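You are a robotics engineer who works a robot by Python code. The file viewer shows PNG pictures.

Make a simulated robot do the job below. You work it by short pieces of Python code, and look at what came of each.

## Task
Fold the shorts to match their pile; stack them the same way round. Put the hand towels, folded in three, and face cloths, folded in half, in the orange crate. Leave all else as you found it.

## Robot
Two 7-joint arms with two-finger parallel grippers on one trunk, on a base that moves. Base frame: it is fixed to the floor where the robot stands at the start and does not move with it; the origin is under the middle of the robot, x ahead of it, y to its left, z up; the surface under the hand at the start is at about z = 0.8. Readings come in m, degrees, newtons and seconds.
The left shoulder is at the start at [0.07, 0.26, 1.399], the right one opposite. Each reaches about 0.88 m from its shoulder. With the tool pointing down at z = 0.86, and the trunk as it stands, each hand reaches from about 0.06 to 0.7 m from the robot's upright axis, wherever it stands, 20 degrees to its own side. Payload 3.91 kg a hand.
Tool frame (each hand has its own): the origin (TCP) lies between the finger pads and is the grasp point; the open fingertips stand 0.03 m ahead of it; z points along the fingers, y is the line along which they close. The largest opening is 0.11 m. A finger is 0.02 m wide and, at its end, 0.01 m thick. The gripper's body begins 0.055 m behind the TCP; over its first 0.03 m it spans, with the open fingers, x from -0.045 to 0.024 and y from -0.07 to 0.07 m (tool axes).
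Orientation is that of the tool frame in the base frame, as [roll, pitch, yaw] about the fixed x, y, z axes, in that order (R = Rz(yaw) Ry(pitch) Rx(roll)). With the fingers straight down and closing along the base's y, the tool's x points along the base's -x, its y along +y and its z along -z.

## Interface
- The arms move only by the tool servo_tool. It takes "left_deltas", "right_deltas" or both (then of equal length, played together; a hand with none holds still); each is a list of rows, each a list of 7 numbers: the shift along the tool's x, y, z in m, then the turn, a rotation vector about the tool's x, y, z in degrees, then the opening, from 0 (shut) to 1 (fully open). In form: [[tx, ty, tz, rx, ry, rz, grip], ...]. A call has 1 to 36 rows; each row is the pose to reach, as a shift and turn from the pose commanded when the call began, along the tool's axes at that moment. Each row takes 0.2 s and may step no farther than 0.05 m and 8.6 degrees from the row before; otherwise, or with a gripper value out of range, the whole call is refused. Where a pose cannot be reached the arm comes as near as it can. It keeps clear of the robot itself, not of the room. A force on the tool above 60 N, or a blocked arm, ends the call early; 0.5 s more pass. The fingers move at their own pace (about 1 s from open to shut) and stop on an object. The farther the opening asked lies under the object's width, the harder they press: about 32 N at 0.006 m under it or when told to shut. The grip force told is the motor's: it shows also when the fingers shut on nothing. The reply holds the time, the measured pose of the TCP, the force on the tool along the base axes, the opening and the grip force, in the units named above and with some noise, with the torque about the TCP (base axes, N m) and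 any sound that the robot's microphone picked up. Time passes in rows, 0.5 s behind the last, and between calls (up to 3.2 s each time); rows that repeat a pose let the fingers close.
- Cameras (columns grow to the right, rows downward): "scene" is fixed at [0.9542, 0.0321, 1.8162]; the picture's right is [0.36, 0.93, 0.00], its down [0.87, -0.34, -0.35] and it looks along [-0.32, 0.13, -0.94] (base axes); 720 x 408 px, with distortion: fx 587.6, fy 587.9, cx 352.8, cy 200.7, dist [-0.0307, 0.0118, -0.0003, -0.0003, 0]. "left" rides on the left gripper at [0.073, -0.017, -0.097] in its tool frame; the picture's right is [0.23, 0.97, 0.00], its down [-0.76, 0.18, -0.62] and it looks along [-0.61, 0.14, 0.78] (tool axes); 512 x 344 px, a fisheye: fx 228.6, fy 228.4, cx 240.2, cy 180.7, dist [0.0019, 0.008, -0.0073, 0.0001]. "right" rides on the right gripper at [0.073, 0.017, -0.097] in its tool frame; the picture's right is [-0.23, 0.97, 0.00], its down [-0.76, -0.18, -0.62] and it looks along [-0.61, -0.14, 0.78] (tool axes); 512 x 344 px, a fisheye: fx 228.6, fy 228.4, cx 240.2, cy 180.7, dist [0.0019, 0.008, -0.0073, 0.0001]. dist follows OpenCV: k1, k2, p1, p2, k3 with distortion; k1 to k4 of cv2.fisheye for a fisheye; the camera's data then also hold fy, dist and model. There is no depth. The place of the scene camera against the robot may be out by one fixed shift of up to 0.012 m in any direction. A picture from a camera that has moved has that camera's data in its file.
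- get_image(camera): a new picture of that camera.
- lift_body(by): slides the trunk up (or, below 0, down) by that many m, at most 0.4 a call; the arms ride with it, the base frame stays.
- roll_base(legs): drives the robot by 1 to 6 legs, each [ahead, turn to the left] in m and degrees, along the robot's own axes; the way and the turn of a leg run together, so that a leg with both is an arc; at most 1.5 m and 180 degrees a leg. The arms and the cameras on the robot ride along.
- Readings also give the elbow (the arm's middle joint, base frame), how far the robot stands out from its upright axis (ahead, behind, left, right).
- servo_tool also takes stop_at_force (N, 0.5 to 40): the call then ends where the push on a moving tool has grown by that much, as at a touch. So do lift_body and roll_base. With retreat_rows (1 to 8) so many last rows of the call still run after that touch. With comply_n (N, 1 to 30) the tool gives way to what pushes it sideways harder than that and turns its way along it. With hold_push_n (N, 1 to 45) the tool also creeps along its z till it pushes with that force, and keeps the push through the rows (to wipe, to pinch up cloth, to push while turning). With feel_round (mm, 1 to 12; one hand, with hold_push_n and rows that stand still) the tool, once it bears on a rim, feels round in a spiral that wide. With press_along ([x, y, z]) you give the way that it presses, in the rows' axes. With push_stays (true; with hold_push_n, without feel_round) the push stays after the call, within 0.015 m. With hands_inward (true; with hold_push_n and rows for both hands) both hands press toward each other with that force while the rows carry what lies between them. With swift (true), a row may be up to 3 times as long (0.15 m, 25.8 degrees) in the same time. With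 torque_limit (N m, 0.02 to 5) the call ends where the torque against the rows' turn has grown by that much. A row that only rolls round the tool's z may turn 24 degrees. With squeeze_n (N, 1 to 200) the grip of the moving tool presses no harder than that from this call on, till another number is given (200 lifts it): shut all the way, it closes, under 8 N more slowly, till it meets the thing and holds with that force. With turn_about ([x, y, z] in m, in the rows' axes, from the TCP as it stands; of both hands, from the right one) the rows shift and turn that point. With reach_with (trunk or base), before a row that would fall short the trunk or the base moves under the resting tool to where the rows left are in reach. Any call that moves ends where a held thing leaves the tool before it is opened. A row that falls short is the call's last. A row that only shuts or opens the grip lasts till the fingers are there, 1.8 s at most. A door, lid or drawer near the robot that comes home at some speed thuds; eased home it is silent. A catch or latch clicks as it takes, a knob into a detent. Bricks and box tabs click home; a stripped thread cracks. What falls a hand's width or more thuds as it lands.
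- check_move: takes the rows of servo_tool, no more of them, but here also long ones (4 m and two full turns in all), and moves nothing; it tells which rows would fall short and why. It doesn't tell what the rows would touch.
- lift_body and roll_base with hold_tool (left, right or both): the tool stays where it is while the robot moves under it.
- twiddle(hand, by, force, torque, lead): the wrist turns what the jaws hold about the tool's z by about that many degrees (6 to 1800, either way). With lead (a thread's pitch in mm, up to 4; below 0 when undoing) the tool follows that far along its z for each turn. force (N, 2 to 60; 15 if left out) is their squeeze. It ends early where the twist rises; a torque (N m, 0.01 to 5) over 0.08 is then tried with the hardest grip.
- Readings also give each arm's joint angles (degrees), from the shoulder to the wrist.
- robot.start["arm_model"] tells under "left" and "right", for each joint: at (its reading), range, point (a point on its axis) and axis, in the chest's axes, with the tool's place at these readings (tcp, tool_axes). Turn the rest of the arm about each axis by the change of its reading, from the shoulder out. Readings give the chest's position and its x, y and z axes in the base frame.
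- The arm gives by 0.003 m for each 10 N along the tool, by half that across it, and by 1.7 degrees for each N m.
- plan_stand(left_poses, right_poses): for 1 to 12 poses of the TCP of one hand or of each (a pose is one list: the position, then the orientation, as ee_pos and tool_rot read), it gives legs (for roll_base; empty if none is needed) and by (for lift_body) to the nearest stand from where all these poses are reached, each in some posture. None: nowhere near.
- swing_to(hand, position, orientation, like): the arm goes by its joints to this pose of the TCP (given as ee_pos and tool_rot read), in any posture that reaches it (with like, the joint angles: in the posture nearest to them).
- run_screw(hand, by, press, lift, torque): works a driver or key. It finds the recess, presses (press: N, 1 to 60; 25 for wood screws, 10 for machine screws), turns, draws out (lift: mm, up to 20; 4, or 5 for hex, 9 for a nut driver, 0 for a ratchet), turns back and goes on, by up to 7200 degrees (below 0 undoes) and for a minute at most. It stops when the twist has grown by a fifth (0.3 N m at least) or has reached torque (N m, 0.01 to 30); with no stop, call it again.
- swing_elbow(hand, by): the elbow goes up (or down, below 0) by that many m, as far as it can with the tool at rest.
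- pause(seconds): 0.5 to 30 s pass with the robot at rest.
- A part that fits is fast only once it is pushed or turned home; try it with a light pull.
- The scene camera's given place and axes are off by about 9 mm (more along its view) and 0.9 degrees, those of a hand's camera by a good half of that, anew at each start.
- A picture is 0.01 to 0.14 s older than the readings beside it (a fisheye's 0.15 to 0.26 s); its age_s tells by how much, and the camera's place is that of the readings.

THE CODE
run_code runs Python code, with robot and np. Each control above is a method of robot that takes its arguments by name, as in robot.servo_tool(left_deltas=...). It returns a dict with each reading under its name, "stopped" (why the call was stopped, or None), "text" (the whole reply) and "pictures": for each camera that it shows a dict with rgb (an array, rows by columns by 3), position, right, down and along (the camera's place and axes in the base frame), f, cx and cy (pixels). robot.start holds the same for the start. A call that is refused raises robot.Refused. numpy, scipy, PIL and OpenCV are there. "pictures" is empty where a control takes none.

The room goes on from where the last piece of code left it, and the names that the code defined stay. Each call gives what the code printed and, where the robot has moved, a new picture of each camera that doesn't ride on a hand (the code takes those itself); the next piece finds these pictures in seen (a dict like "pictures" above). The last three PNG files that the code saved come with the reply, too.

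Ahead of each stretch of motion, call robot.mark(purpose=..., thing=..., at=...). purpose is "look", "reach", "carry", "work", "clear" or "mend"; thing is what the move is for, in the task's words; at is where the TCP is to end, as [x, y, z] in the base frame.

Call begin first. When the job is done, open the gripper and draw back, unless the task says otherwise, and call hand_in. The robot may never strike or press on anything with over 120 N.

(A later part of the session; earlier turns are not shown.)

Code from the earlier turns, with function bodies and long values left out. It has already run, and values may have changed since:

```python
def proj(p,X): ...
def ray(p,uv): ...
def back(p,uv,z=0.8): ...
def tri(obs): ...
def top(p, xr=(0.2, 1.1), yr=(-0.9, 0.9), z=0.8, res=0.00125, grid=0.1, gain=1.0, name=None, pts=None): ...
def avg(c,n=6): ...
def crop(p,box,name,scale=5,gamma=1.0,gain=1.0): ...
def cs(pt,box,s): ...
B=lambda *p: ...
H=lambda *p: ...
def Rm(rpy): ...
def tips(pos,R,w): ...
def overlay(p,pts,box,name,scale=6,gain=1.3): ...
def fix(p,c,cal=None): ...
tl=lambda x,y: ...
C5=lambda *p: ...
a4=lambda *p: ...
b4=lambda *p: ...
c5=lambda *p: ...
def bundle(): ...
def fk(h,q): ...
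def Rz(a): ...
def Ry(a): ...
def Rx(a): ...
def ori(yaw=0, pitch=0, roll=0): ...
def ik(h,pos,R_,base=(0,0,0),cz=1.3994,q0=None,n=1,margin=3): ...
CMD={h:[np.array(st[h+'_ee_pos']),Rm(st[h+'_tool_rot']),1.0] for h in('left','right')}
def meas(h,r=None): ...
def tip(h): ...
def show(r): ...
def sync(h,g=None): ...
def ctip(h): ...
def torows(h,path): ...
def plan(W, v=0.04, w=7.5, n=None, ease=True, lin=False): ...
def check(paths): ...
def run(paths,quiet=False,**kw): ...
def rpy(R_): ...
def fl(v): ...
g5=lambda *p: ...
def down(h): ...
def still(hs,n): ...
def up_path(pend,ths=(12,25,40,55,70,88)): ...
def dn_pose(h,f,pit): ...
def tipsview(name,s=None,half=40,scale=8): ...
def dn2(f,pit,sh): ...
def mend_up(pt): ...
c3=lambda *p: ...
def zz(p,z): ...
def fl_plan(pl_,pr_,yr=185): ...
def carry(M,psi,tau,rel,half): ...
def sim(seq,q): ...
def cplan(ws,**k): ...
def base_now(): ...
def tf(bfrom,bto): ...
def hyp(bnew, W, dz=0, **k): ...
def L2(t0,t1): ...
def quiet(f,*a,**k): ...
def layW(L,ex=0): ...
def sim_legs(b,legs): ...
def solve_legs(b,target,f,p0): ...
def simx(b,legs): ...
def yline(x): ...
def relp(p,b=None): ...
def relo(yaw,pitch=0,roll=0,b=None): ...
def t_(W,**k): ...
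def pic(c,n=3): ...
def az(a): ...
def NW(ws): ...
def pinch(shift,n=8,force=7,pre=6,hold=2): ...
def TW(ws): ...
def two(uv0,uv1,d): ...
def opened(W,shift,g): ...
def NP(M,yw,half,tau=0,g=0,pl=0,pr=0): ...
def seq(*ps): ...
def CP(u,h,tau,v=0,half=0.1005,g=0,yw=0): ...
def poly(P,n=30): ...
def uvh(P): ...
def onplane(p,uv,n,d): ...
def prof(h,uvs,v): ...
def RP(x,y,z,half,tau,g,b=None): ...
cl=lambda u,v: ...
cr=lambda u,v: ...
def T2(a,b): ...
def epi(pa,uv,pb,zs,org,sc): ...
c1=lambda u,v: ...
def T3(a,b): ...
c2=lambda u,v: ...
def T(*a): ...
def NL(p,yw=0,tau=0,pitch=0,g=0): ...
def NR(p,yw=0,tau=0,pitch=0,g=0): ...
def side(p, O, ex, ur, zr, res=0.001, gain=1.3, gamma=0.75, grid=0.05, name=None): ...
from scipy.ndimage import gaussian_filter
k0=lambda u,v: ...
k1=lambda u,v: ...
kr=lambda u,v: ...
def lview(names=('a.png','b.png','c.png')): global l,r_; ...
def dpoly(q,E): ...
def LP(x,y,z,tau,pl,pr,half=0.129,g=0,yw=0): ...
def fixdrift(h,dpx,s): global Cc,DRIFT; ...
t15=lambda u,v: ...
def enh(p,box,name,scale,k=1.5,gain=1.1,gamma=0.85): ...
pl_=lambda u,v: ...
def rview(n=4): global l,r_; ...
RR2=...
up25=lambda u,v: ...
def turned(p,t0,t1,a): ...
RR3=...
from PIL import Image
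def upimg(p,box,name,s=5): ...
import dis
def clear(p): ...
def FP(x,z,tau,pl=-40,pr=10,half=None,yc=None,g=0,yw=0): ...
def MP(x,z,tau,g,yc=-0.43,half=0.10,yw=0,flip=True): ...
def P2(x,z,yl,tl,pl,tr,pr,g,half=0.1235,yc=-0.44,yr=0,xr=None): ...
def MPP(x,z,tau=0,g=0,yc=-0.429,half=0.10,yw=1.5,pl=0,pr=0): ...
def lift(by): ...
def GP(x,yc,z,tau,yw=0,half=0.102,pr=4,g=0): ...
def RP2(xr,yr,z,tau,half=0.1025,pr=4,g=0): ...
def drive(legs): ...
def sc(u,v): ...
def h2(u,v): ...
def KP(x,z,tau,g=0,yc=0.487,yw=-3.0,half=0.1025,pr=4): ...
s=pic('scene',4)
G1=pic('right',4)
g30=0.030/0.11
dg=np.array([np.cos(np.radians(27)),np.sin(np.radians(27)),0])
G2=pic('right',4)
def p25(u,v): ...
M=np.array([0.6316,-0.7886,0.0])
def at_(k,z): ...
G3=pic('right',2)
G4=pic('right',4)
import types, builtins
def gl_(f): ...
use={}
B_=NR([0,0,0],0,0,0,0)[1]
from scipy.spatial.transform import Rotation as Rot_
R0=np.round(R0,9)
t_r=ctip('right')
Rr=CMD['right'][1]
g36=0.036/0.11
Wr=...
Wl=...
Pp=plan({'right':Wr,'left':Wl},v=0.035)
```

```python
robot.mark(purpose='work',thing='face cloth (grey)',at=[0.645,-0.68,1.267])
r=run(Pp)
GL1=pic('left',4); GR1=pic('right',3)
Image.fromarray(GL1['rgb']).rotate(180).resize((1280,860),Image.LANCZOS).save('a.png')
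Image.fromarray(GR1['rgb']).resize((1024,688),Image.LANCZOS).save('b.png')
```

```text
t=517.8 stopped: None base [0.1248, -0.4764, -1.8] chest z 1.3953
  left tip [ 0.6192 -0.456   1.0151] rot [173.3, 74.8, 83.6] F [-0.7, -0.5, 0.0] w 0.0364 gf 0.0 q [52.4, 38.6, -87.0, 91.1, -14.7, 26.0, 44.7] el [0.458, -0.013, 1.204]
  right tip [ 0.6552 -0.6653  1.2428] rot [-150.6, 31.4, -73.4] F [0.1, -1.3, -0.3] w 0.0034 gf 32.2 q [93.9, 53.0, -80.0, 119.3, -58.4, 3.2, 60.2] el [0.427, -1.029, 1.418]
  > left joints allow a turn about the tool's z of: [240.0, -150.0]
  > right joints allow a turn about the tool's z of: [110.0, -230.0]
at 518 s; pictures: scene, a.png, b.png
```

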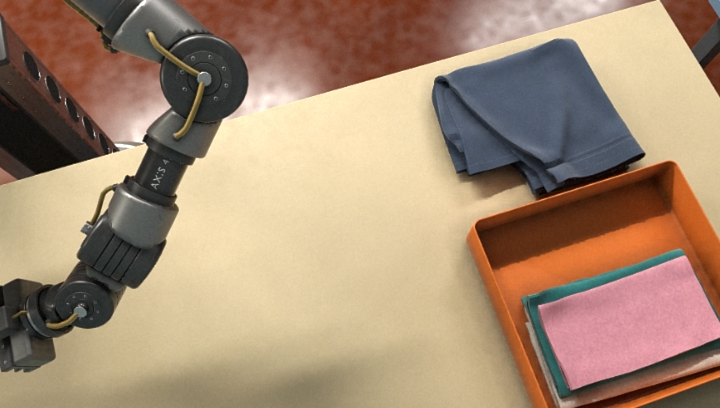

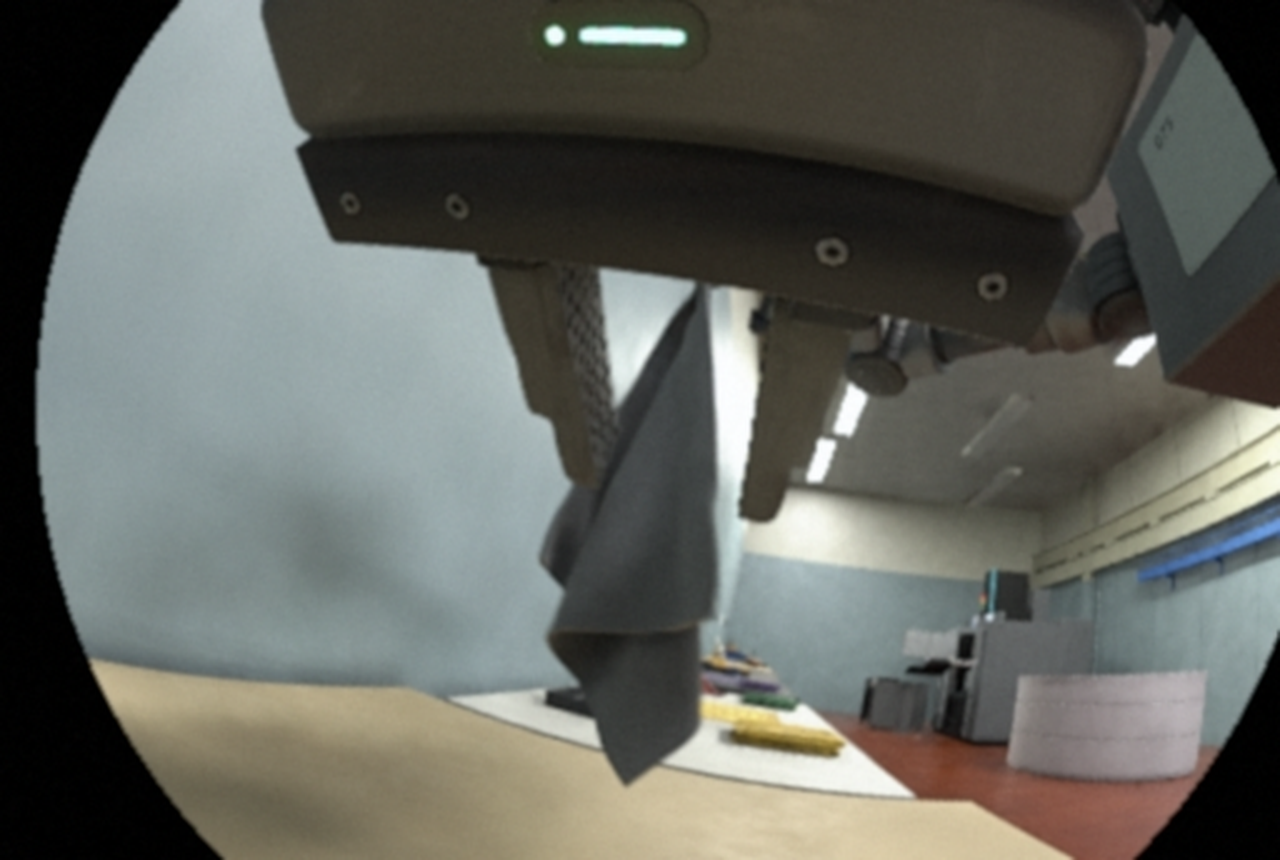

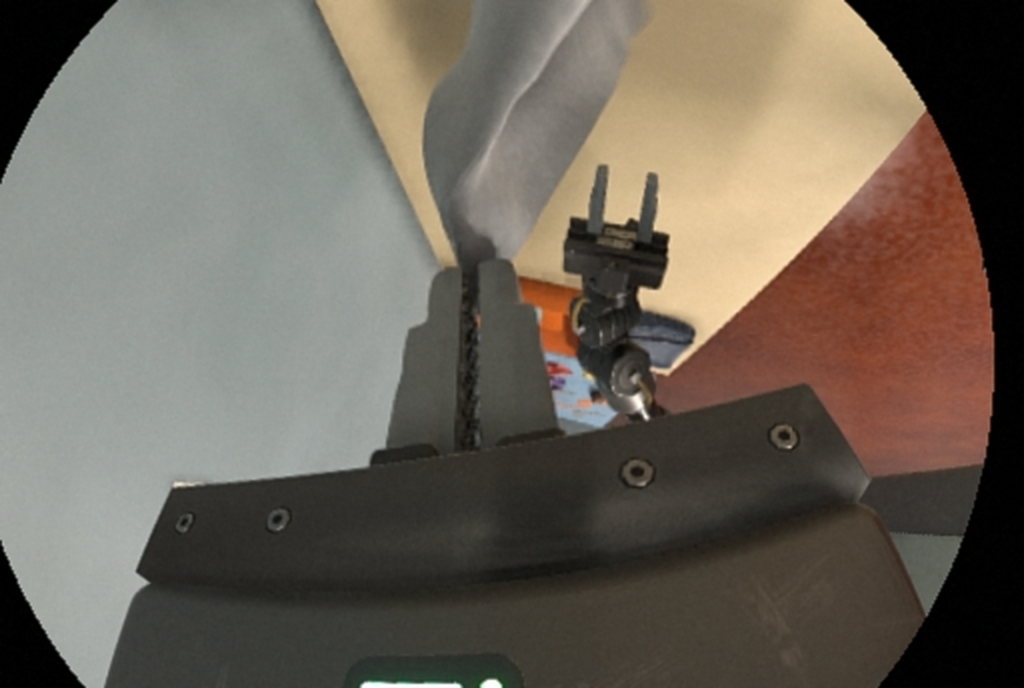

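```python
def upim(p,box,name,s_=5,gam=0.55,gain=1.35,k=0.8):
    im=Image.fromarray(p['rgb']).rotate(180)
    x0,y0,x1,y1=[int(b/2.5) for b in box]
    a=np.asarray(im.crop((x0,y0,x1,y1)).resize(((x1-x0)*s_,(y1-y0)*s_),Image.LANCZOS)).astype(float)/255
    a=a+k*(a-gaussian_filter(a,(s_*1.5,s_*1.5,0)))
    a=np.clip(np.clip(a,0,1)**gam*gain,0,1)
    Image.fromarray((a*255).astype(np.uint8)).save(name)
GL1=pic('left',8)
upim(GL1,(480,260,800,810),'a.png',5,gam=0.8,gain=2.2)
enh(GR1,(190,0,340,170),'b.png',6,gamma=0.8)
```

```text
at 521 s; pictures: a.png, b.png
```

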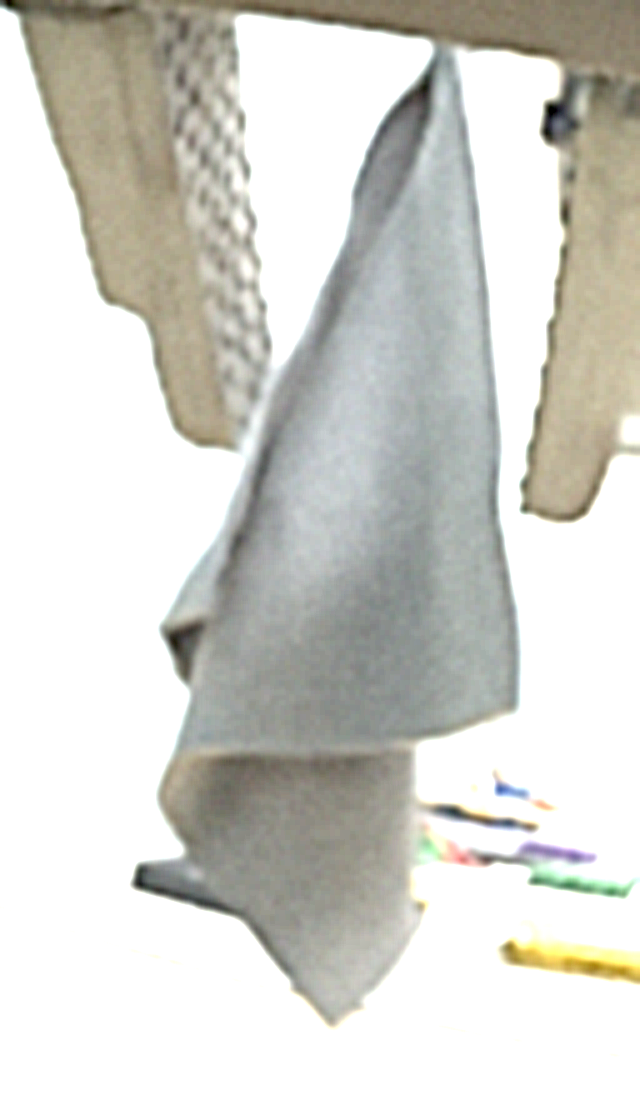

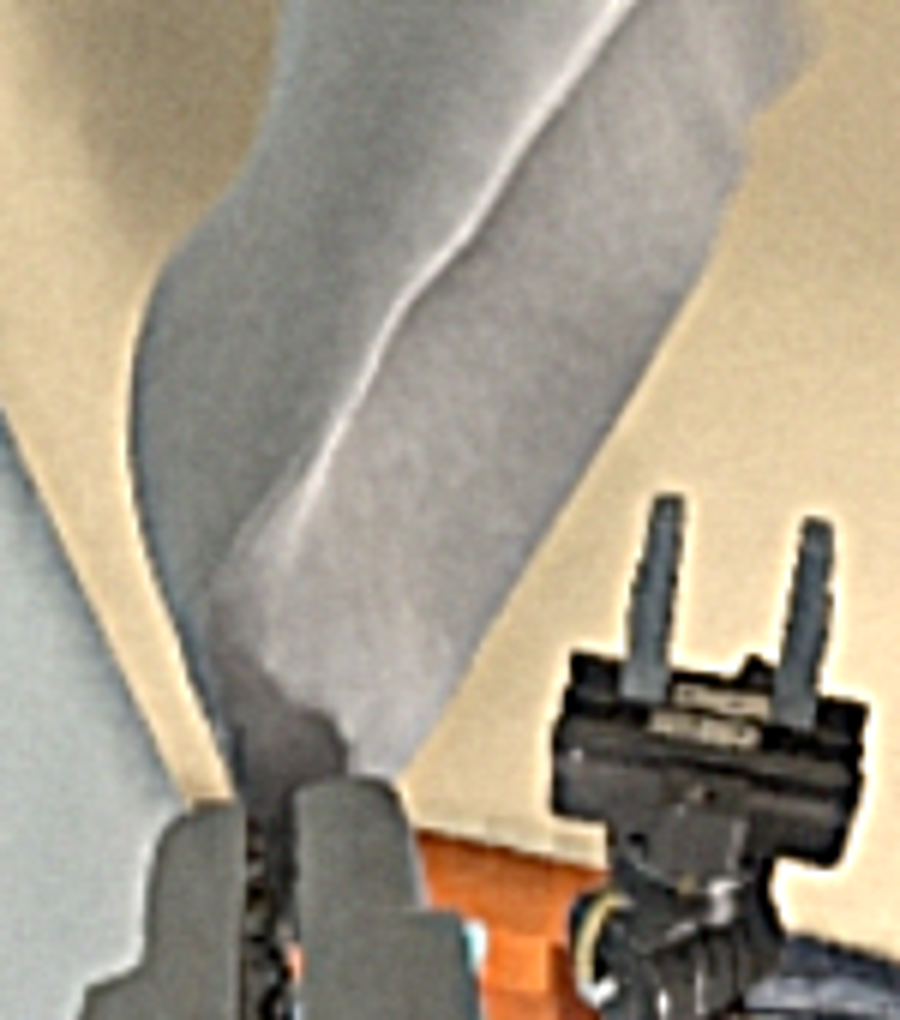

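```python
def c6(u,v): return (190+(u+.5)/6-.5,(v+.5)/6-.5)
def u5(u,v): return up25(480+u/2,260+v/2)
tr_=tip('right')
for nm,a_ in (('corner',u5(517,708)),('fold L',u5(160,795)),('bottom',u5(333,1023)),('fold R',u5(424,905)),('back',u5(162,628))):
    for b_ in ((808,50),(745,160),(715,250)):
        P_x,res=T((GL1,a_),(GR1,c6(*b_)))
        print(nm,b_,P_x,res,round(np.linalg.norm(P_x-tr_),3))
def ray(p,uv):
    o=np.array(p['position']); q=back(p,[uv],o[2]+0.1)[0]; v=q-o; v/=np.linalg.norm(v)
    if v@np.array(p['along'])<0: v=-v
    return o,v
o,v=ray(GL1,u5(517,708))
for t in np.arange(0.22,0.40,0.02):
    q=o+t*v; print(np.round(q,3),round(np.linalg.norm(q-tr_),3),np.round((proj(GR1,q[None])[0]-[190,0])*6))
```

```text
corner (808, 50) [ 0.6035 -0.6113  0.9911] [[11.8, 2.0], [11.1, 2.2]] 0.263
corner (745, 160) [ 0.6108 -0.5738  0.9898] [[18.6, 3.9], [14.3, 2.4]] 0.273
corner (715, 250) [ 0.6147 -0.5404  0.9885] [[23.8, 5.6], [15.0, 2.3]] 0.286
fold L (808, 50) [ 0.6425 -0.5783  0.9484] [[-19.1, -7.5], [-14.4, 1.7]] 0.307
fold L (745, 160) [ 0.6459 -0.5422  0.9523] [[-10.3, -4.9], [-6.5, 1.0]] 0.316
fold L (715, 250) [ 0.6456 -0.5112  0.9562] [[-4.0, -2.1], [-2.1, 0.4]] 0.326
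bottom (808, 50) [ 0.6177 -0.5635  0.9111] [[2.5, 0.6], [1.6, 0.1]] 0.349
bottom (745, 160) [ 0.6245 -0.5253  0.9214] [[12.7, 3.9], [6.6, 0.5]] 0.352
bottom (715, 250) [ 0.6271 -0.4932  0.93  ] [[20.4, 6.9], [8.7, 0.6]] 0.358
fold R (808, 50) [ 0.6106 -0.5808  0.9397] [[8.0, 1.7], [5.7, 0.8]] 0.318
fold R (745, 160) [ 0.618  -0.5424  0.9454] [[16.8, 4.4], [9.9, 1.2]] 0.324
fold R (715, 250) [ 0.6213 -0.5094  0.9502] [[23.6, 6.8], [11.5, 1.3]] 0.333
back (808, 50) [ 0.6487 -0.5964  0.9861] [[-22.8, -10.3], [-20.8, 3.9]] 0.266
back (745, 160) [ 0.651  -0.5611  0.9847] [[-15.4, -8.5], [-11.8, 2.8]] 0.278
back (715, 250) [ 0.6503 -0.5303  0.9844] [[-10.1, -6.2], [-6.6, 1.8]] 0.292
Traceback (most recent call last):
  File "code2", line 34, in back
    D=ray(p,uv); t=(z-p['position'][2])/D[:,2]
  File "code209", line 9, in ray
    o=np.array(p['position']); q=back(p,[uv],o[2]+0.1)[0]; v=q-o; v/=np.linalg.norm(v)
                                 ~~~~^^^^^^^^^^^^^^^^^
  File "code2", line 34, in back
    D=ray(p,uv); t=(z-p['position'][2])/D[:,2]
  File "code209", line 9, in ray
    o=np.array(p['position']); q=back(p,[uv],o[2]+0.1)[0]; v=q-o; v/=np.linalg.norm(v)
                                 ~~~~^^^^^^^^^^^^^^^^^
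RecursionError: maximum recursion depth exceeded
at 521 s; pictures: none, as the robot has not moved
```

```python
import cv2
print([k for k in GL1.keys()], GL1.get('model'), s.get('model'))
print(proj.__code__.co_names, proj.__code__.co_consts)
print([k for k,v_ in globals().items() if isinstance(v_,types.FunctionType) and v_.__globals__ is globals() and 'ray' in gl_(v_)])
def ray(p,uv):
    uv=np.asarray(uv,float).reshape(-1,1,2)
    K=np.array([[p['f'],0,p['cx']],[0,p.get('fy',p['f']),p['cy']],[0,0,1.]]); D_=np.array(p['dist'],float)
    if len(D_)==4:
        xy=(uv[:,0]-[p['cx'],p['cy']])/[K[0,0],K[1,1]]; td=np.linalg.norm(xy,axis=1); th=td.copy()
        for _ in range(20): th=td/(1+D_[0]*th**2+D_[1]*th**4+D_[2]*th**6+D_[3]*th**8)
        c_=np.c_[xy/np.maximum(td,1e-12)[:,None]*np.sin(th)[:,None],np.cos(th)]
    else:
        xy=cv2.undistortPoints(uv,K,D_)[:,0]; c_=np.c_[xy,np.ones(len(xy))]
    Dd=c_@np.array([p['right'],p['down'],p['along']])
    return Dd/np.linalg.norm(Dd,axis=1)[:,None]
for p_,uvs in ((GL1,[[100,50],[400,300]]),(GR1,[[320,10],[150,250]]),(s,[[10,10],[700,400]])):
    print(proj(p_,np.array(p_['position'])+0.4*ray(p_,uvs)).round(2).tolist())
print(T((G1,p25(679,223)),(G2,p25(631,279))), T((RR2,up25(643,460)),(RR3,up25(675,578))))
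o_l=np.array(GL1['position']); v_l=ray(GL1,[u5(517,708)])[0]
for t in np.arange(0.22,0.42,0.02):
    q=o_l+t*v_l; print(np.round(q,3),round(np.linalg.norm(q-tr_),3),np.round((proj(GR1,q[None])[0]-[190,0])*6))
```

```text
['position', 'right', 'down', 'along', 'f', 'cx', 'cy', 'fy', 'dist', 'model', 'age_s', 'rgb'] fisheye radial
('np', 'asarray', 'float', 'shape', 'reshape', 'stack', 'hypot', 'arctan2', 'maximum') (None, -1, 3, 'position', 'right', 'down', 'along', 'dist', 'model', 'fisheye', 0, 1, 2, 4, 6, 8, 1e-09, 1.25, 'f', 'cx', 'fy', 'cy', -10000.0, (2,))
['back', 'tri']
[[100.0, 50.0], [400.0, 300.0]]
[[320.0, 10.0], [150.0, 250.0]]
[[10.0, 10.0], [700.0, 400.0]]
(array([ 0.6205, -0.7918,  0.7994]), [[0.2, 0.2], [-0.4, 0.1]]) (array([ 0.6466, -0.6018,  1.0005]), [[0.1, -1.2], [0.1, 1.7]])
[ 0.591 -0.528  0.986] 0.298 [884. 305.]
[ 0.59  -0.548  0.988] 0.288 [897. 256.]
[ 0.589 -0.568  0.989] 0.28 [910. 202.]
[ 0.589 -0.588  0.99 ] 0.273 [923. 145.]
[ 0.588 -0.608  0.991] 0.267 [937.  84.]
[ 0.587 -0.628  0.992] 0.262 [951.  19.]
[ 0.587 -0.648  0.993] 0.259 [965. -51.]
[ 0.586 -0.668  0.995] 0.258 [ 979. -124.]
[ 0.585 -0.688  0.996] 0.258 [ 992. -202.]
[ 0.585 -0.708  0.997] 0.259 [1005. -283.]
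at 521 s; pictures: none, as the robot has not moved
```

```python
sil=np.array([(400,775),(470,665),(560,510),(640,380),(700,270),(725,210),(745,160),(745,125),(790,80),(808,50),(800,0)],float)
brt=np.array([(290,560),(330,440),(400,305),(470,230),(520,140),(630,0)],float)
def hit(uvL,poly_):
    v_=ray(GL1,[uvL])[0]; out=[]; prev=None
    for t in np.arange(0.2,0.55,0.001):
        q=o_l+t*v_; u_=(proj(GR1,q[None])[0]-[190,0])*6+2.5
        if not(poly_[:,1].min()<=u_[1]<=poly_[:,1].max()): prev=None; continue
        e_=u_[0]-np.interp(u_[1],poly_[::-1,1],poly_[::-1,0])
        if prev is not None and e_*prev<0: out.append((np.round(q,3).tolist(),np.round(u_).tolist(),round(np.linalg.norm(q-tr_),3)))
        prev=e_
    return out
for uv_ in ((455,60),(470,160),(485,280),(497,400),(497,500),(510,590),(519,660),(517,708)):
    print(uv_,hit(u5(*uv_),sil))
print('bottom hem')
for uv_ in ((480,722),(415,742),(300,752),(185,750),(160,795),(424,905),(415,800)):
    print(uv_,hit(u5(*uv_),sil))
print('back piece',hit(u5(162,628),brt), hit(u5(210,615),brt))
print(GR1['position'])
for uv_ in ((630,0),(400,305),(280,0),(808,50),(745,160)):
    v_=ray(GR1,[c6(*uv_)])[0]; o_=np.array(GR1['position'])
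    print(uv_,[np.round(o_+v_*(z_-o_[2])/v_[2],3).tolist() for z_ in (1.15,1.05,0.99,0.93,0.87)])
```

```text
(455, 60) [([0.646, -0.666, 1.223], [427.0, 733.0], np.float64(0.022))]
(470, 160) [([0.634, -0.674, 1.185], [604.0, 439.0], np.float64(0.062))]
(485, 280) [([0.622, -0.696, 1.148], [752.0, 117.0], np.float64(0.105))]
(497, 400) []
(497, 500) []
(510, 590) []
(519, 660) []
(517, 708) []
bottom hem
(480, 722) []
(415, 742) []
(300, 752) [([0.634, -0.56, 0.97], [745.0, 157.0], np.float64(0.293))]
(185, 750) [([0.646, -0.509, 0.966], [695.0, 278.0], np.float64(0.318))]
(160, 795) []
(424, 905) []
(415, 800) []
back piece [([0.679, -0.591, 0.992], [557.0, 91.0], np.float64(0.263))] [([0.671, -0.606, 0.999], [580.0, 60.0], np.float64(0.251))]
[ 0.61394061 -0.79422246  1.29161536]
(630, 0) [[0.636, -0.712, 1.15], [0.651, -0.654, 1.05], [0.66, -0.619, 0.99], [0.67, -0.584, 0.93], [0.679, -0.55, 0.87]]
(400, 305) [[0.669, -0.658, 1.15], [0.708, -0.562, 1.05], [0.732, -0.505, 0.99], [0.755, -0.447, 0.93], [0.779, -0.39, 0.87]]
(280, 0) [[0.676, -0.71, 1.15], [0.72, -0.651, 1.05], [0.746, -0.616, 0.99], [0.773, -0.58, 0.93], [0.799, -0.545, 0.87]]
(808, 50) [[0.616, -0.708, 1.15], [0.618, -0.648, 1.05], [0.619, -0.611, 0.99], [0.62, -0.575, 0.93], [0.621, -0.538, 0.87]]
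(745, 160) [[0.623, -0.691, 1.15], [0.629, -0.618, 1.05], [0.632, -0.574, 0.99], [0.636, -0.53, 0.93], [0.64, -0.486, 0.87]]
at 521 s; pictures: none, as the robot has not moved
```

```python
for yw_,ta_,pi_ in ((-115,0,38),(-115,-10,35),(-125,0,38),(-125,-15,35),(-105,0,40),(-115,15,38),(-135,-15,35)):
    Wr=[NR([0.655,-0.665,1.245],yw_/2,(25+ta_)/2+8,(35+pi_)/2,0),NR([0.655,-0.665,1.245],yw_,ta_,pi_,0)]
    print(yw_,ta_,pi_,np.round(Wr[1][1][:,2],2),t_({'right':Wr}))
```

```text
-115 0 38 [ 0.56 -0.26 -0.79] right hand would fall short: row 12, 13, 14, 15, 16, 17, 18 (row 12: joint 7 at its end (1 is at the shoulder); short by 0.002 m and 10
-115 -10 35 [ 0.58 -0.11 -0.81] right hand would fall short: row 13, 14, 15, 16, 17, 18, 19 (row 13: joint 5, 7 at its end (1 is at the shoulder); short by 0.003 m and
-125 0 38 [ 0.5  -0.35 -0.79] right hand would fall short: row 11, 12, 13, 14, 15, 16, 17, 18, 19 (row 11: joint 7 at its end (1 is at the shoulder); short by 0.001 
-125 -15 35 [ 0.59 -0.16 -0.79] right hand would fall short: row 12, 13, 14, 15, 16, 17, 18, 19, 20 (row 12: joint 5, 7 at its end (1 is at the shoulder); short by 0.0
-105 0 40 [ 0.62 -0.17 -0.77] right hand would fall short: row 12, 13, 14, 15, 16, 17 (row 12: joint 3, 7 at its end (1 is at the shoulder); short by 0.001 m and 7.0
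-115 15 38 [ 0.47 -0.45 -0.76] right hand would fall short: row 11, 12, 13, 14, 15, 16, 17, 18 (row 11: joint 7 at its end (1 is at the shoulder); short by 0.002 m an
-135 -15 35 [ 0.56 -0.26 -0.79] right hand would fall short: row 12, 13, 14, 15, 16, 17, 18, 19, 20, 21 (row 12: joint 5, 7 at its end (1 is at the shoulder); short by
at 525 s; pictures: scene
```

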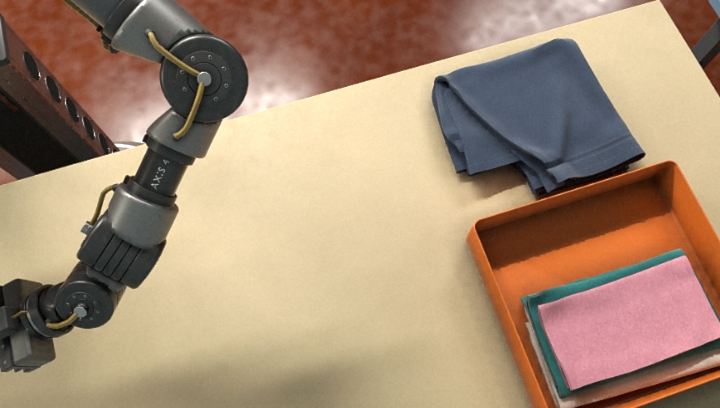

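```python
for p_,yw_,ta_,pi_ in (([0.655,-0.665,1.245],45,25,35),([0.655,-0.665,1.245],60,25,35),([0.62,-0.65,1.245],60,25,35),([0.655,-0.665,1.245],60,35,20),([0.62,-0.65,1.245],60,35,20),([0.62,-0.65,1.245],90,35,10),([0.655,-0.665,1.245],90,35,0),([0.655,-0.665,1.245],90,35,-15)):
    q=NR(p_,yw_,ta_,pi_,0)
    print(p_,yw_,ta_,pi_,np.round(q[1][:,2],2),t_({'right':[q]}))
lsil=np.array([(230,760),(180,620),(140,480),(135,380),(160,270),(240,170),(270,80),(285,0)],float)
for uv_ in ((420,88),(385,125),(362,175),(353,215),(215,545),(162,628)):
    print(uv_,hit(u5(*uv_),lsil))
v_l=ray(GL1,[u5(162,628)])[0]
for t in np.arange(0.24,0.50,0.03):
    q=o_l+t*v_l; print(np.round(q,3),round(np.linalg.norm(q-tr_),3),np.round((proj(GR1,q[None])[0]-[190,0])*6))
for nm,uv_ in (('bottom',(333,1023)),('foldR',(424,905)),('foldL',(160,795))):
  v_l=ray(GL1,[u5(*uv_)])[0]
  print(nm,[(np.round(o_l+t*v_l,3).tolist(),round(float(np.linalg.norm(o_l+t*v_l-tr_)),3)) for t in (0.26,0.30,0.34,0.38,0.42,0.46)])
```

```text
[0.655, -0.665, 1.245] 45 25 35 [-0.16  0.65 -0.74] every row is in reach
[0.655, -0.665, 1.245] 60 25 35 [-0.32  0.59 -0.74] every row is in reach
[0.62, -0.65, 1.245] 60 25 35 [-0.32  0.59 -0.74] every row is in reach
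[0.655, -0.665, 1.245] 60 35 20 [-0.03  0.64 -0.77] every row is in reach
[0.62, -0.65, 1.245] 60 35 20 [-0.03  0.64 -0.77] every row is in reach
[0.62, -0.65, 1.245] 90 35 10 [-0.17  0.56 -0.81] every row is in reach
[0.655, -0.665, 1.245] 90 35 0 [ 0.    0.57 -0.82] every row is in reach
[0.655, -0.665, 1.245] 90 35 -15 [ 0.26  0.55 -0.79] every row is in reach
(420, 88) [([0.663, -0.702, 1.232], [164.0, 585.0], np.float64(0.039))]
(385, 125) [([0.674, -0.702, 1.212], [131.0, 408.0], np.float64(0.051))]
(362, 175) [([0.678, -0.702, 1.187], [178.0, 244.0], np.float64(0.07))]
(353, 215) [([0.677, -0.7, 1.168], [241.0, 152.0], np.float64(0.085))]
(215, 545) []
(162, 628) []
[ 0.664 -0.539  0.989] 0.284 [621. 238.]
[ 0.672 -0.568  0.991] 0.271 [586. 158.]
[ 0.681 -0.597  0.993] 0.261 [546.  70.]
[ 0.689 -0.625  0.994] 0.254 [500. -24.]
[ 0.697 -0.654  0.996] 0.25 [ 448. -125.]
[ 0.705 -0.683  0.998] 0.25 [ 389. -231.]
[ 0.714 -0.712  1.   ] 0.254 [ 322. -341.]
[ 0.722 -0.741  1.002] 0.261 [ 249. -451.]
[ 0.73  -0.769  1.004] 0.271 [ 169. -560.]
bottom [([0.615, -0.561, 0.912], 0.35), ([0.617, -0.6, 0.902], 0.349), ([0.62, -0.638, 0.893], 0.353), ([0.622, -0.677, 0.883], 0.361), ([0.625, -0.716, 0.874], 0.374), ([0.627, -0.755, 0.864], 0.39)]
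foldR [([0.601, -0.567, 0.941], 0.322), ([0.602, -0.606, 0.936], 0.317), ([0.602, -0.646, 0.931], 0.317), ([0.602, -0.686, 0.926], 0.321), ([0.603, -0.725, 0.921], 0.331), ([0.603, -0.765, 0.916], 0.345)]
foldL [([0.662, -0.56, 0.953], 0.308), ([0.672, -0.599, 0.95], 0.301), ([0.681, -0.637, 0.947], 0.298), ([0.691, -0.676, 0.944], 0.301), ([0.701, -0.715, 0.941], 0.31), ([0.711, -0.753, 0.937], 0.323)]
at 526 s; pictures: scene
```

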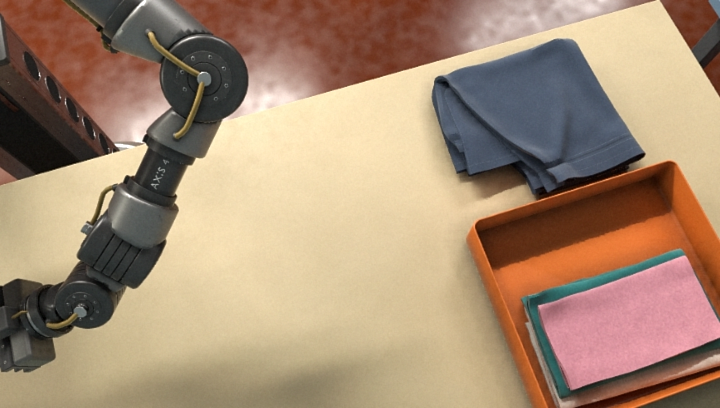

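```python
tA=tip('right')
r=run(plan({'right':[NR([0.655,-0.665,1.245],60,25,35,0)]},w=7))
tB=tip('right')
GL2=pic('left',8); GR2=pic('right',3)
upim(GL2,(440,260,880,810),'a.png',5,gam=0.8,gain=2.2)
Image.fromarray(GR2['rgb']).resize((1024,688),Image.LANCZOS).save('b.png')
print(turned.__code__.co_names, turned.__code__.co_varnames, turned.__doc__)
dis.dis(turned)
```

```text
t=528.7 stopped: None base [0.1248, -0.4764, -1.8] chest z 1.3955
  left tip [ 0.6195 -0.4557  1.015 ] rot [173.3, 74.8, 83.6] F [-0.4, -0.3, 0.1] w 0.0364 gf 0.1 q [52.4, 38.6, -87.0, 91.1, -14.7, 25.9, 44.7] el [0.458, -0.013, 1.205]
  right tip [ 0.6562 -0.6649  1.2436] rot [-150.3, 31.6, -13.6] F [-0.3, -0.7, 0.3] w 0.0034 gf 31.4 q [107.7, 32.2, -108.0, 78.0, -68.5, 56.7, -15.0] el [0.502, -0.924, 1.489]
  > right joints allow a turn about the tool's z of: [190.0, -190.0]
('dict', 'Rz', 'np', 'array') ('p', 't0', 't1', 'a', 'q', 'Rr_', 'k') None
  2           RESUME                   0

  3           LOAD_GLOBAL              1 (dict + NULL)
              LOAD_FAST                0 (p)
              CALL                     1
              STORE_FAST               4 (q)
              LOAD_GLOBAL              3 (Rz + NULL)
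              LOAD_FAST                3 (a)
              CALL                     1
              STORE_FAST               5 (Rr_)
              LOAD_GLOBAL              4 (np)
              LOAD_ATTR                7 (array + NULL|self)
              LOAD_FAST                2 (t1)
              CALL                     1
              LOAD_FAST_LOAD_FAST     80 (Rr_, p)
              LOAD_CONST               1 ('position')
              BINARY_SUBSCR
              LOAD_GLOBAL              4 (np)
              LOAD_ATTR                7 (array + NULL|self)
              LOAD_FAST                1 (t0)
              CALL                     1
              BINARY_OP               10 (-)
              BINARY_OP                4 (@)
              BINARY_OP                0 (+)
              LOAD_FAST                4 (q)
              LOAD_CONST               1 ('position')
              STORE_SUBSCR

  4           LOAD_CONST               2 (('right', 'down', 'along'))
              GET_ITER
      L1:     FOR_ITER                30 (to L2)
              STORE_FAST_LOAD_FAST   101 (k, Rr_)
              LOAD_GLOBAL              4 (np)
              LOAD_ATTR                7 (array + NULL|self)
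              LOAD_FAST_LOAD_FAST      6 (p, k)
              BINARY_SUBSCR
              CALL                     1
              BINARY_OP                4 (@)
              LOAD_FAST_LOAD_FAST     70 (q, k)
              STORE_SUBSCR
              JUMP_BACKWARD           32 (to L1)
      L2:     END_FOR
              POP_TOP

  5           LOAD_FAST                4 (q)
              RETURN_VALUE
at 529 s; pictures: scene, a.png, b.png
```

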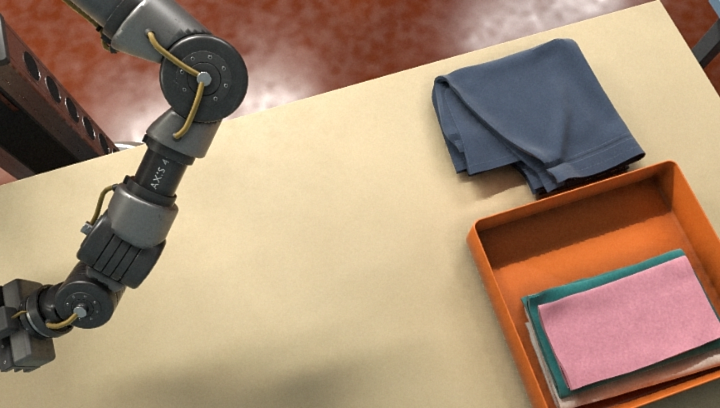

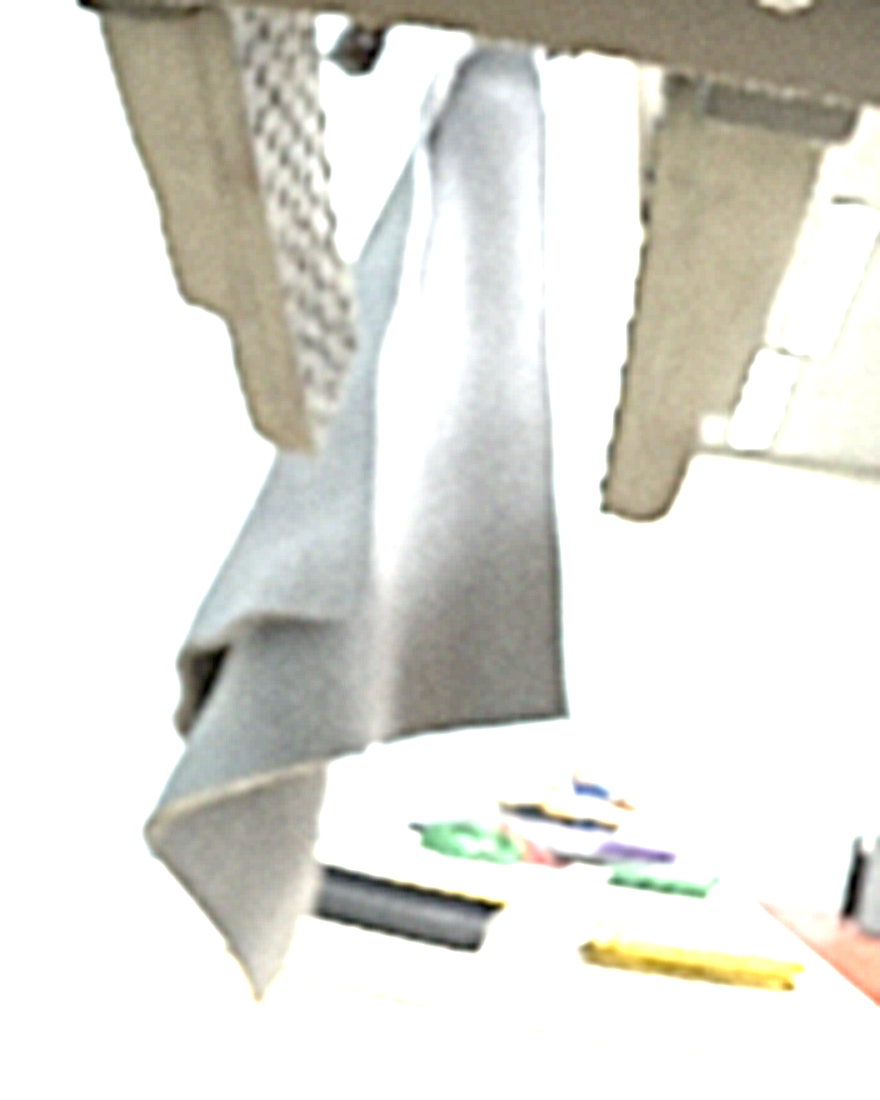

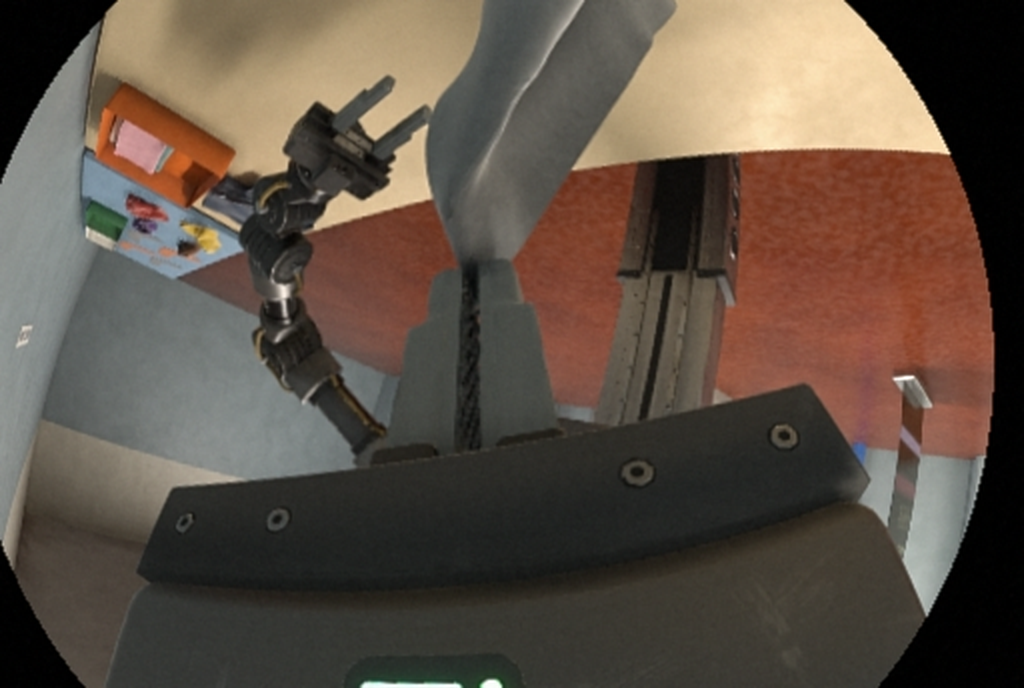

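```python
def v5(u,v): return up25(440+u/2,260+v/2)
GL1t=turned(GL1,tA,tB,60)
for nm,a_,b_ in (('c1',u5(517,708),v5(568,717)),('bottom',u5(333,1023),v5(258,998)),('c2?',u5(162,628),v5(350,618)),('c2b',u5(210,615),v5(350,618)),('c2 fold',u5(162,628),v5(250,618)),('foldL',u5(160,795),v5(378,745)),('foldL2',u5(160,795),v5(148,830)),('foldR',u5(424,905),v5(320,880))):
    P_x,res=T((GL1t,a_),(GL2,b_)); print(nm,P_x,res,round(np.linalg.norm(P_x-tB),3))
print('c1 with right cam',T((GL2,v5(568,717)),(GR2,h2(676,8))),T((GL2,v5(568,717)),(GR2,h2(653,37))))
upim(GL2,(440,260,880,810),'a.png',5,gam=0.9,gain=1.6,k=1.2)
enh(GR2,(190,0,360,170),'b.png',6,gamma=0.8)
```

```text
c1 [ 0.5936 -0.7074  0.9927] [[0.1, -0.4], [-0.1, 0.3]] 0.262
bottom [ 0.6791 -0.7134  0.8727] [[0.6, -1.6], [-0.2, 1.7]] 0.375
c2? [ 0.6581 -0.6205  1.    ] [[-0.4, 2.3], [0.6, -2.4]] 0.248
c2b [ 0.6609 -0.6353  1.0047] [[-0.0, 0.1], [0.0, -0.1]] 0.241
c2 fold [ 0.6879 -0.6282  0.9982] [[0.0, -0.1], [-0.0, 0.1]] 0.25
foldL [ 0.6431 -0.6273  0.9593] [[-1.5, 7.6], [1.0, -8.1]] 0.287
foldL2 [ 0.7087 -0.6455  0.9354] [[1.3, -3.8], [-1.0, 4.5]] 0.313
foldR [ 0.6697 -0.7331  0.9195] [[0.7, -2.4], [-0.4, 2.3]] 0.331
c1 with right cam (array([ 0.5929, -0.6894,  0.9918]), [[-0.7, 0.2], [-0.3, -0.8]]) (array([ 0.586 , -0.6657,  0.995 ]), [[-5.8, 2.1], [-2.2, -6.1]])
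at 529 s; pictures: a.png, b.png
```

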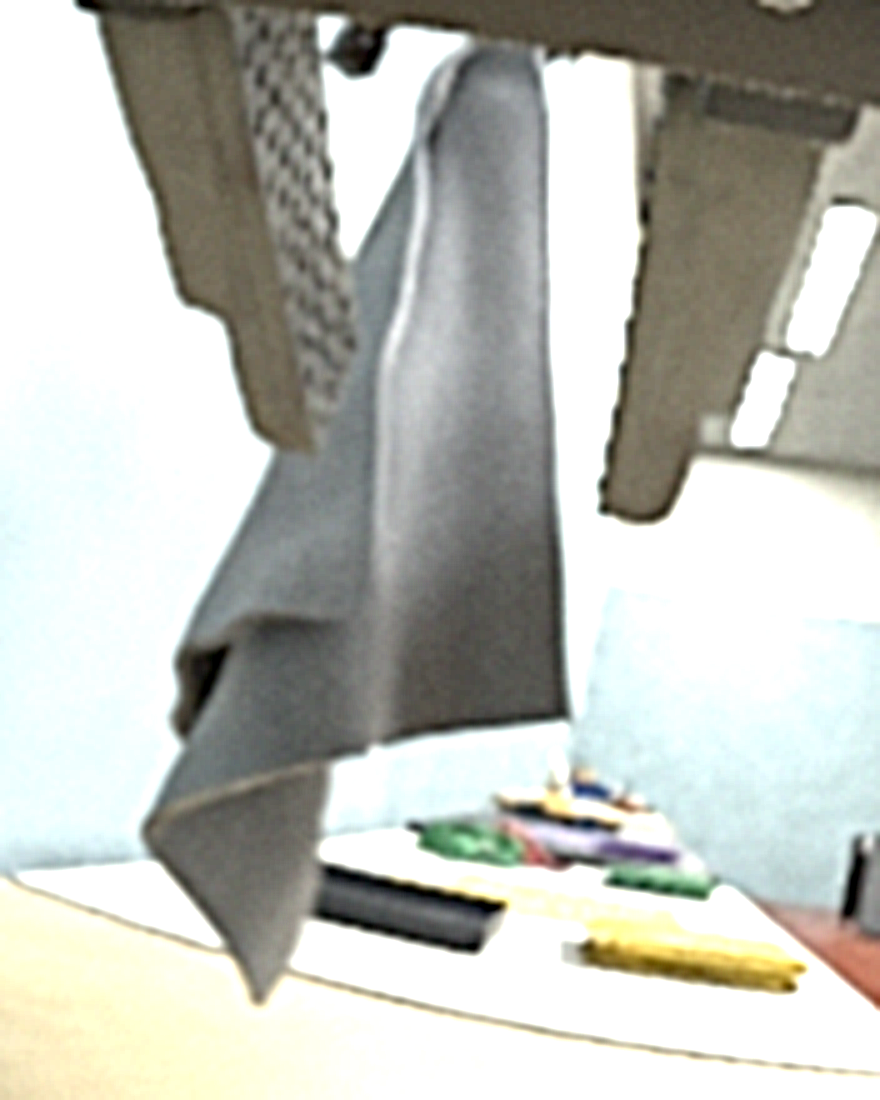

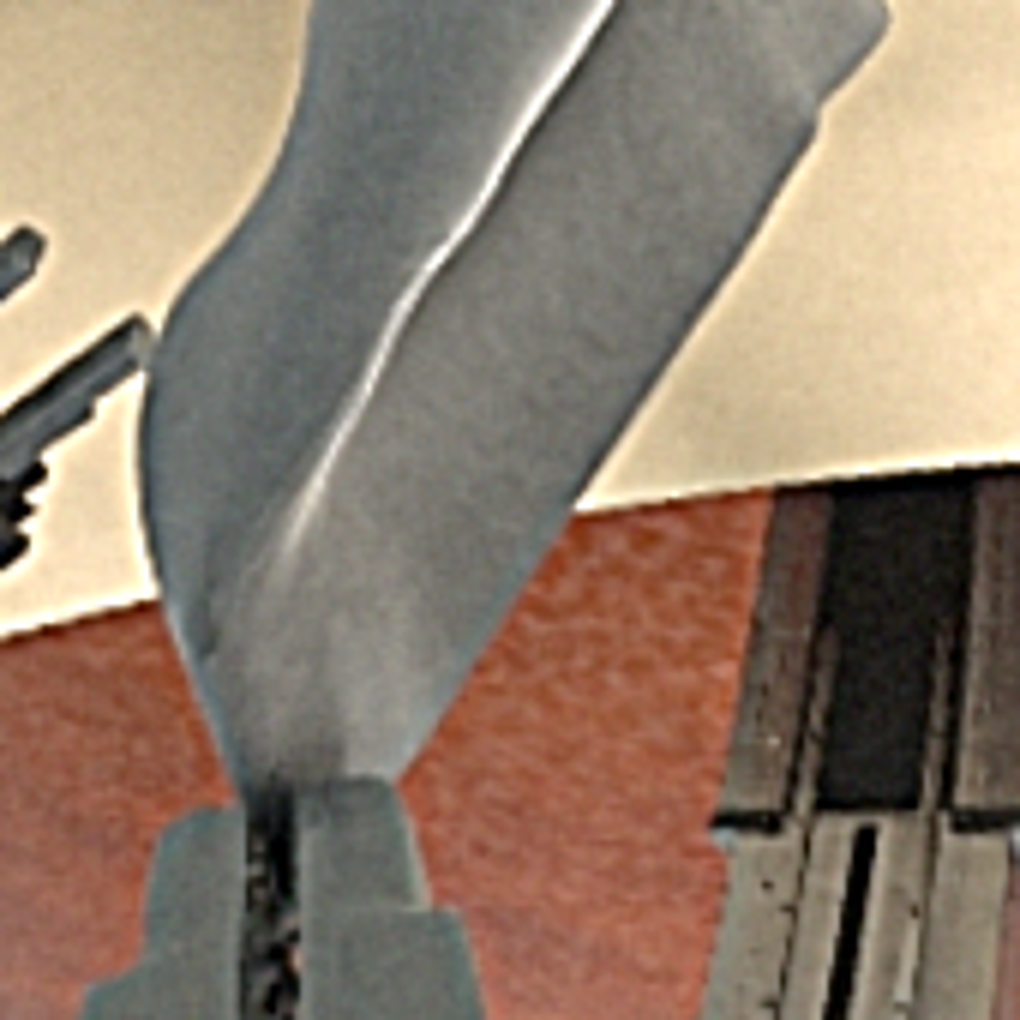

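```python
robot.mark(purpose='reach',thing='face cloth (grey)',at=[0.655,-0.585,1.005])
Wr=[NR([0.655,-0.665,1.245],2,25,35,0),NR([0.655,-0.665,1.245],-55,25,35,0)]
Wl=[NL([0.617,-0.48,1.015],13,0,75,g36),NL([0.622,-0.522,1.015],26,0,75,g36)]
print(np.round(Wl[1][1][:,2],2)); a=t_({'right':Wr,'left':Wl},w=7); print(a)
if a.startswith('every'):
    r=run(plan({'right':Wr,'left':Wl},w=7))
    GL3a=pic('left',2); GL3=pic('left',6); GR3=pic('right',3)
    upim(GL3,(400,230,900,860),'a.png',4,gam=0.9,gain=1.6,k=1.2)
    Image.fromarray(GR3['rgb']).resize((1024,688),Image.LANCZOS).save('b.png')
```

```text
[ 0.42 -0.87 -0.26]
every row is in reach
t=533.6 stopped: None base [0.1248, -0.4764, -1.8] chest z 1.3956
  left tip [ 0.6216 -0.523   1.0148] rot [179.9, 74.7, 115.9] F [-0.6, -0.4, 0.4] w 0.0364 gf 0.0 q [39.7, 32.5, -82.5, 104.4, 2.8, -11.8, 46.0] el [0.424, -0.047, 1.14]
  right tip [ 0.6553 -0.6655  1.2425] rot [-150.5, 31.0, -128.5] F [0.0, -1.2, -0.2] w 0.0035 gf 32.2 q [120.1, 26.3, -110.8, 134.8, -74.6, -26.6, 152.6] el [0.49, -0.889, 1.563]
  > left joints allow a turn about the tool's z of: [240.0, -140.0]
  > right joints allow a turn about the tool's z of: [20.0, -320.0]
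at 534 s; pictures: scene, a.png, b.png
```

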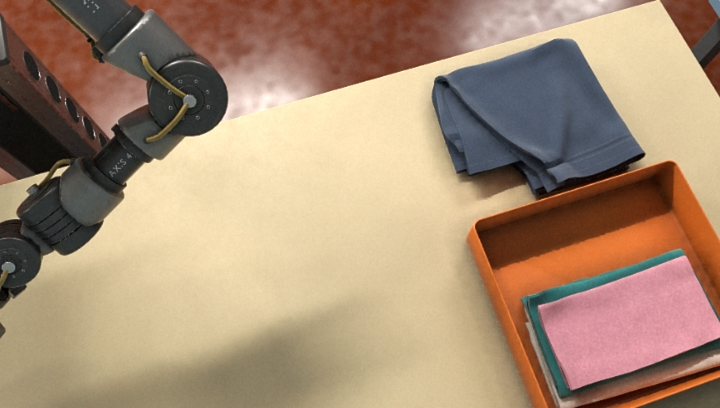

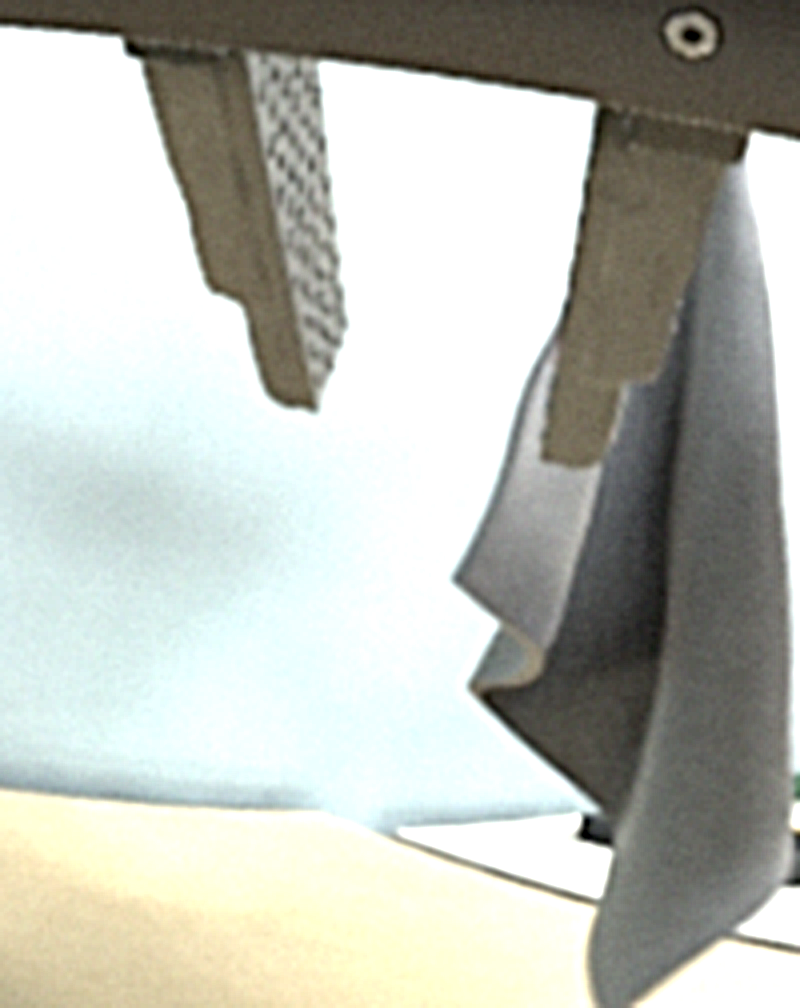

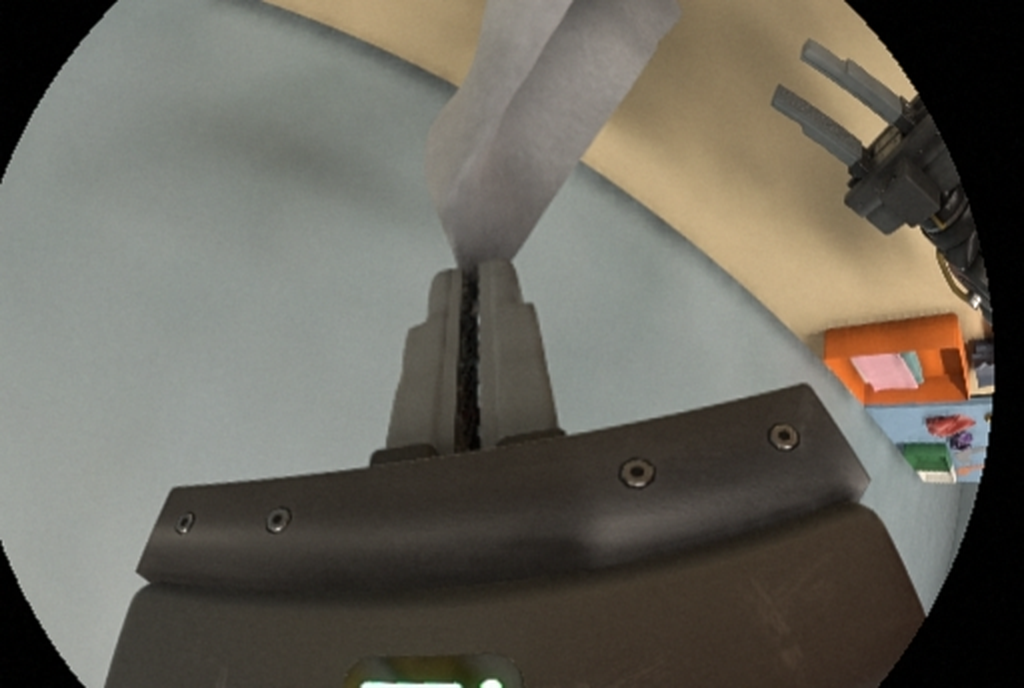

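```python
GR4=pic('right',4); GL4=pic('left',4)
def w4(u,v): return up25(400+u*0.625,230+v*0.625)
enh(GR4,(280,0,360,60),'b.png',10,gamma=0.8)
upim(GL4,(600,380,900,860),'a.png',6,gam=0.9,gain=1.6,k=1.2)
tC=tip('right')
GL2t=turned(GL2,tB,tC,-115); GL1tt=turned(GL1,tA,tC,-55)
print(T((GL4,w4(455,578)),(GR4,h2(679,14))))
print(T((GL4,w4(455,578)),(GL2t,v5(568,717))), T((GL4,w4(455,578)),(GL1tt,u5(517,708))))
print('bend',T((GL4,w4(542,665)),(GL2t,v5(378,745))),T((GL4,w4(470,688)),(GL2t,v5(378,745))),T((GL4,w4(470,688)),(GL2t,v5(148,830))))
```

```text
(array([ 0.6554, -0.5975,  0.994 ]), [[3.2, 3.0], [0.4, -3.0]])
(array([ 0.6486, -0.5933,  0.991 ]), [[0.0, -0.2], [-0.1, 0.1]]) (array([ 0.6462, -0.589 ,  0.9914]), [[-0.1, 0.6], [0.1, -0.4]])
bend (array([ 0.6489, -0.6565,  0.972 ]), [[0.5, -2.3], [-0.4, 1.7]]) (array([ 0.6744, -0.664 ,  0.9662]), [[-0.7, 2.4], [0.3, -2.1]]) (array([ 0.7113, -0.7301,  0.9476]), [[3.1, -7.1], [-0.9, 9.9]])
at 537 s; pictures: b.png, a.png
```

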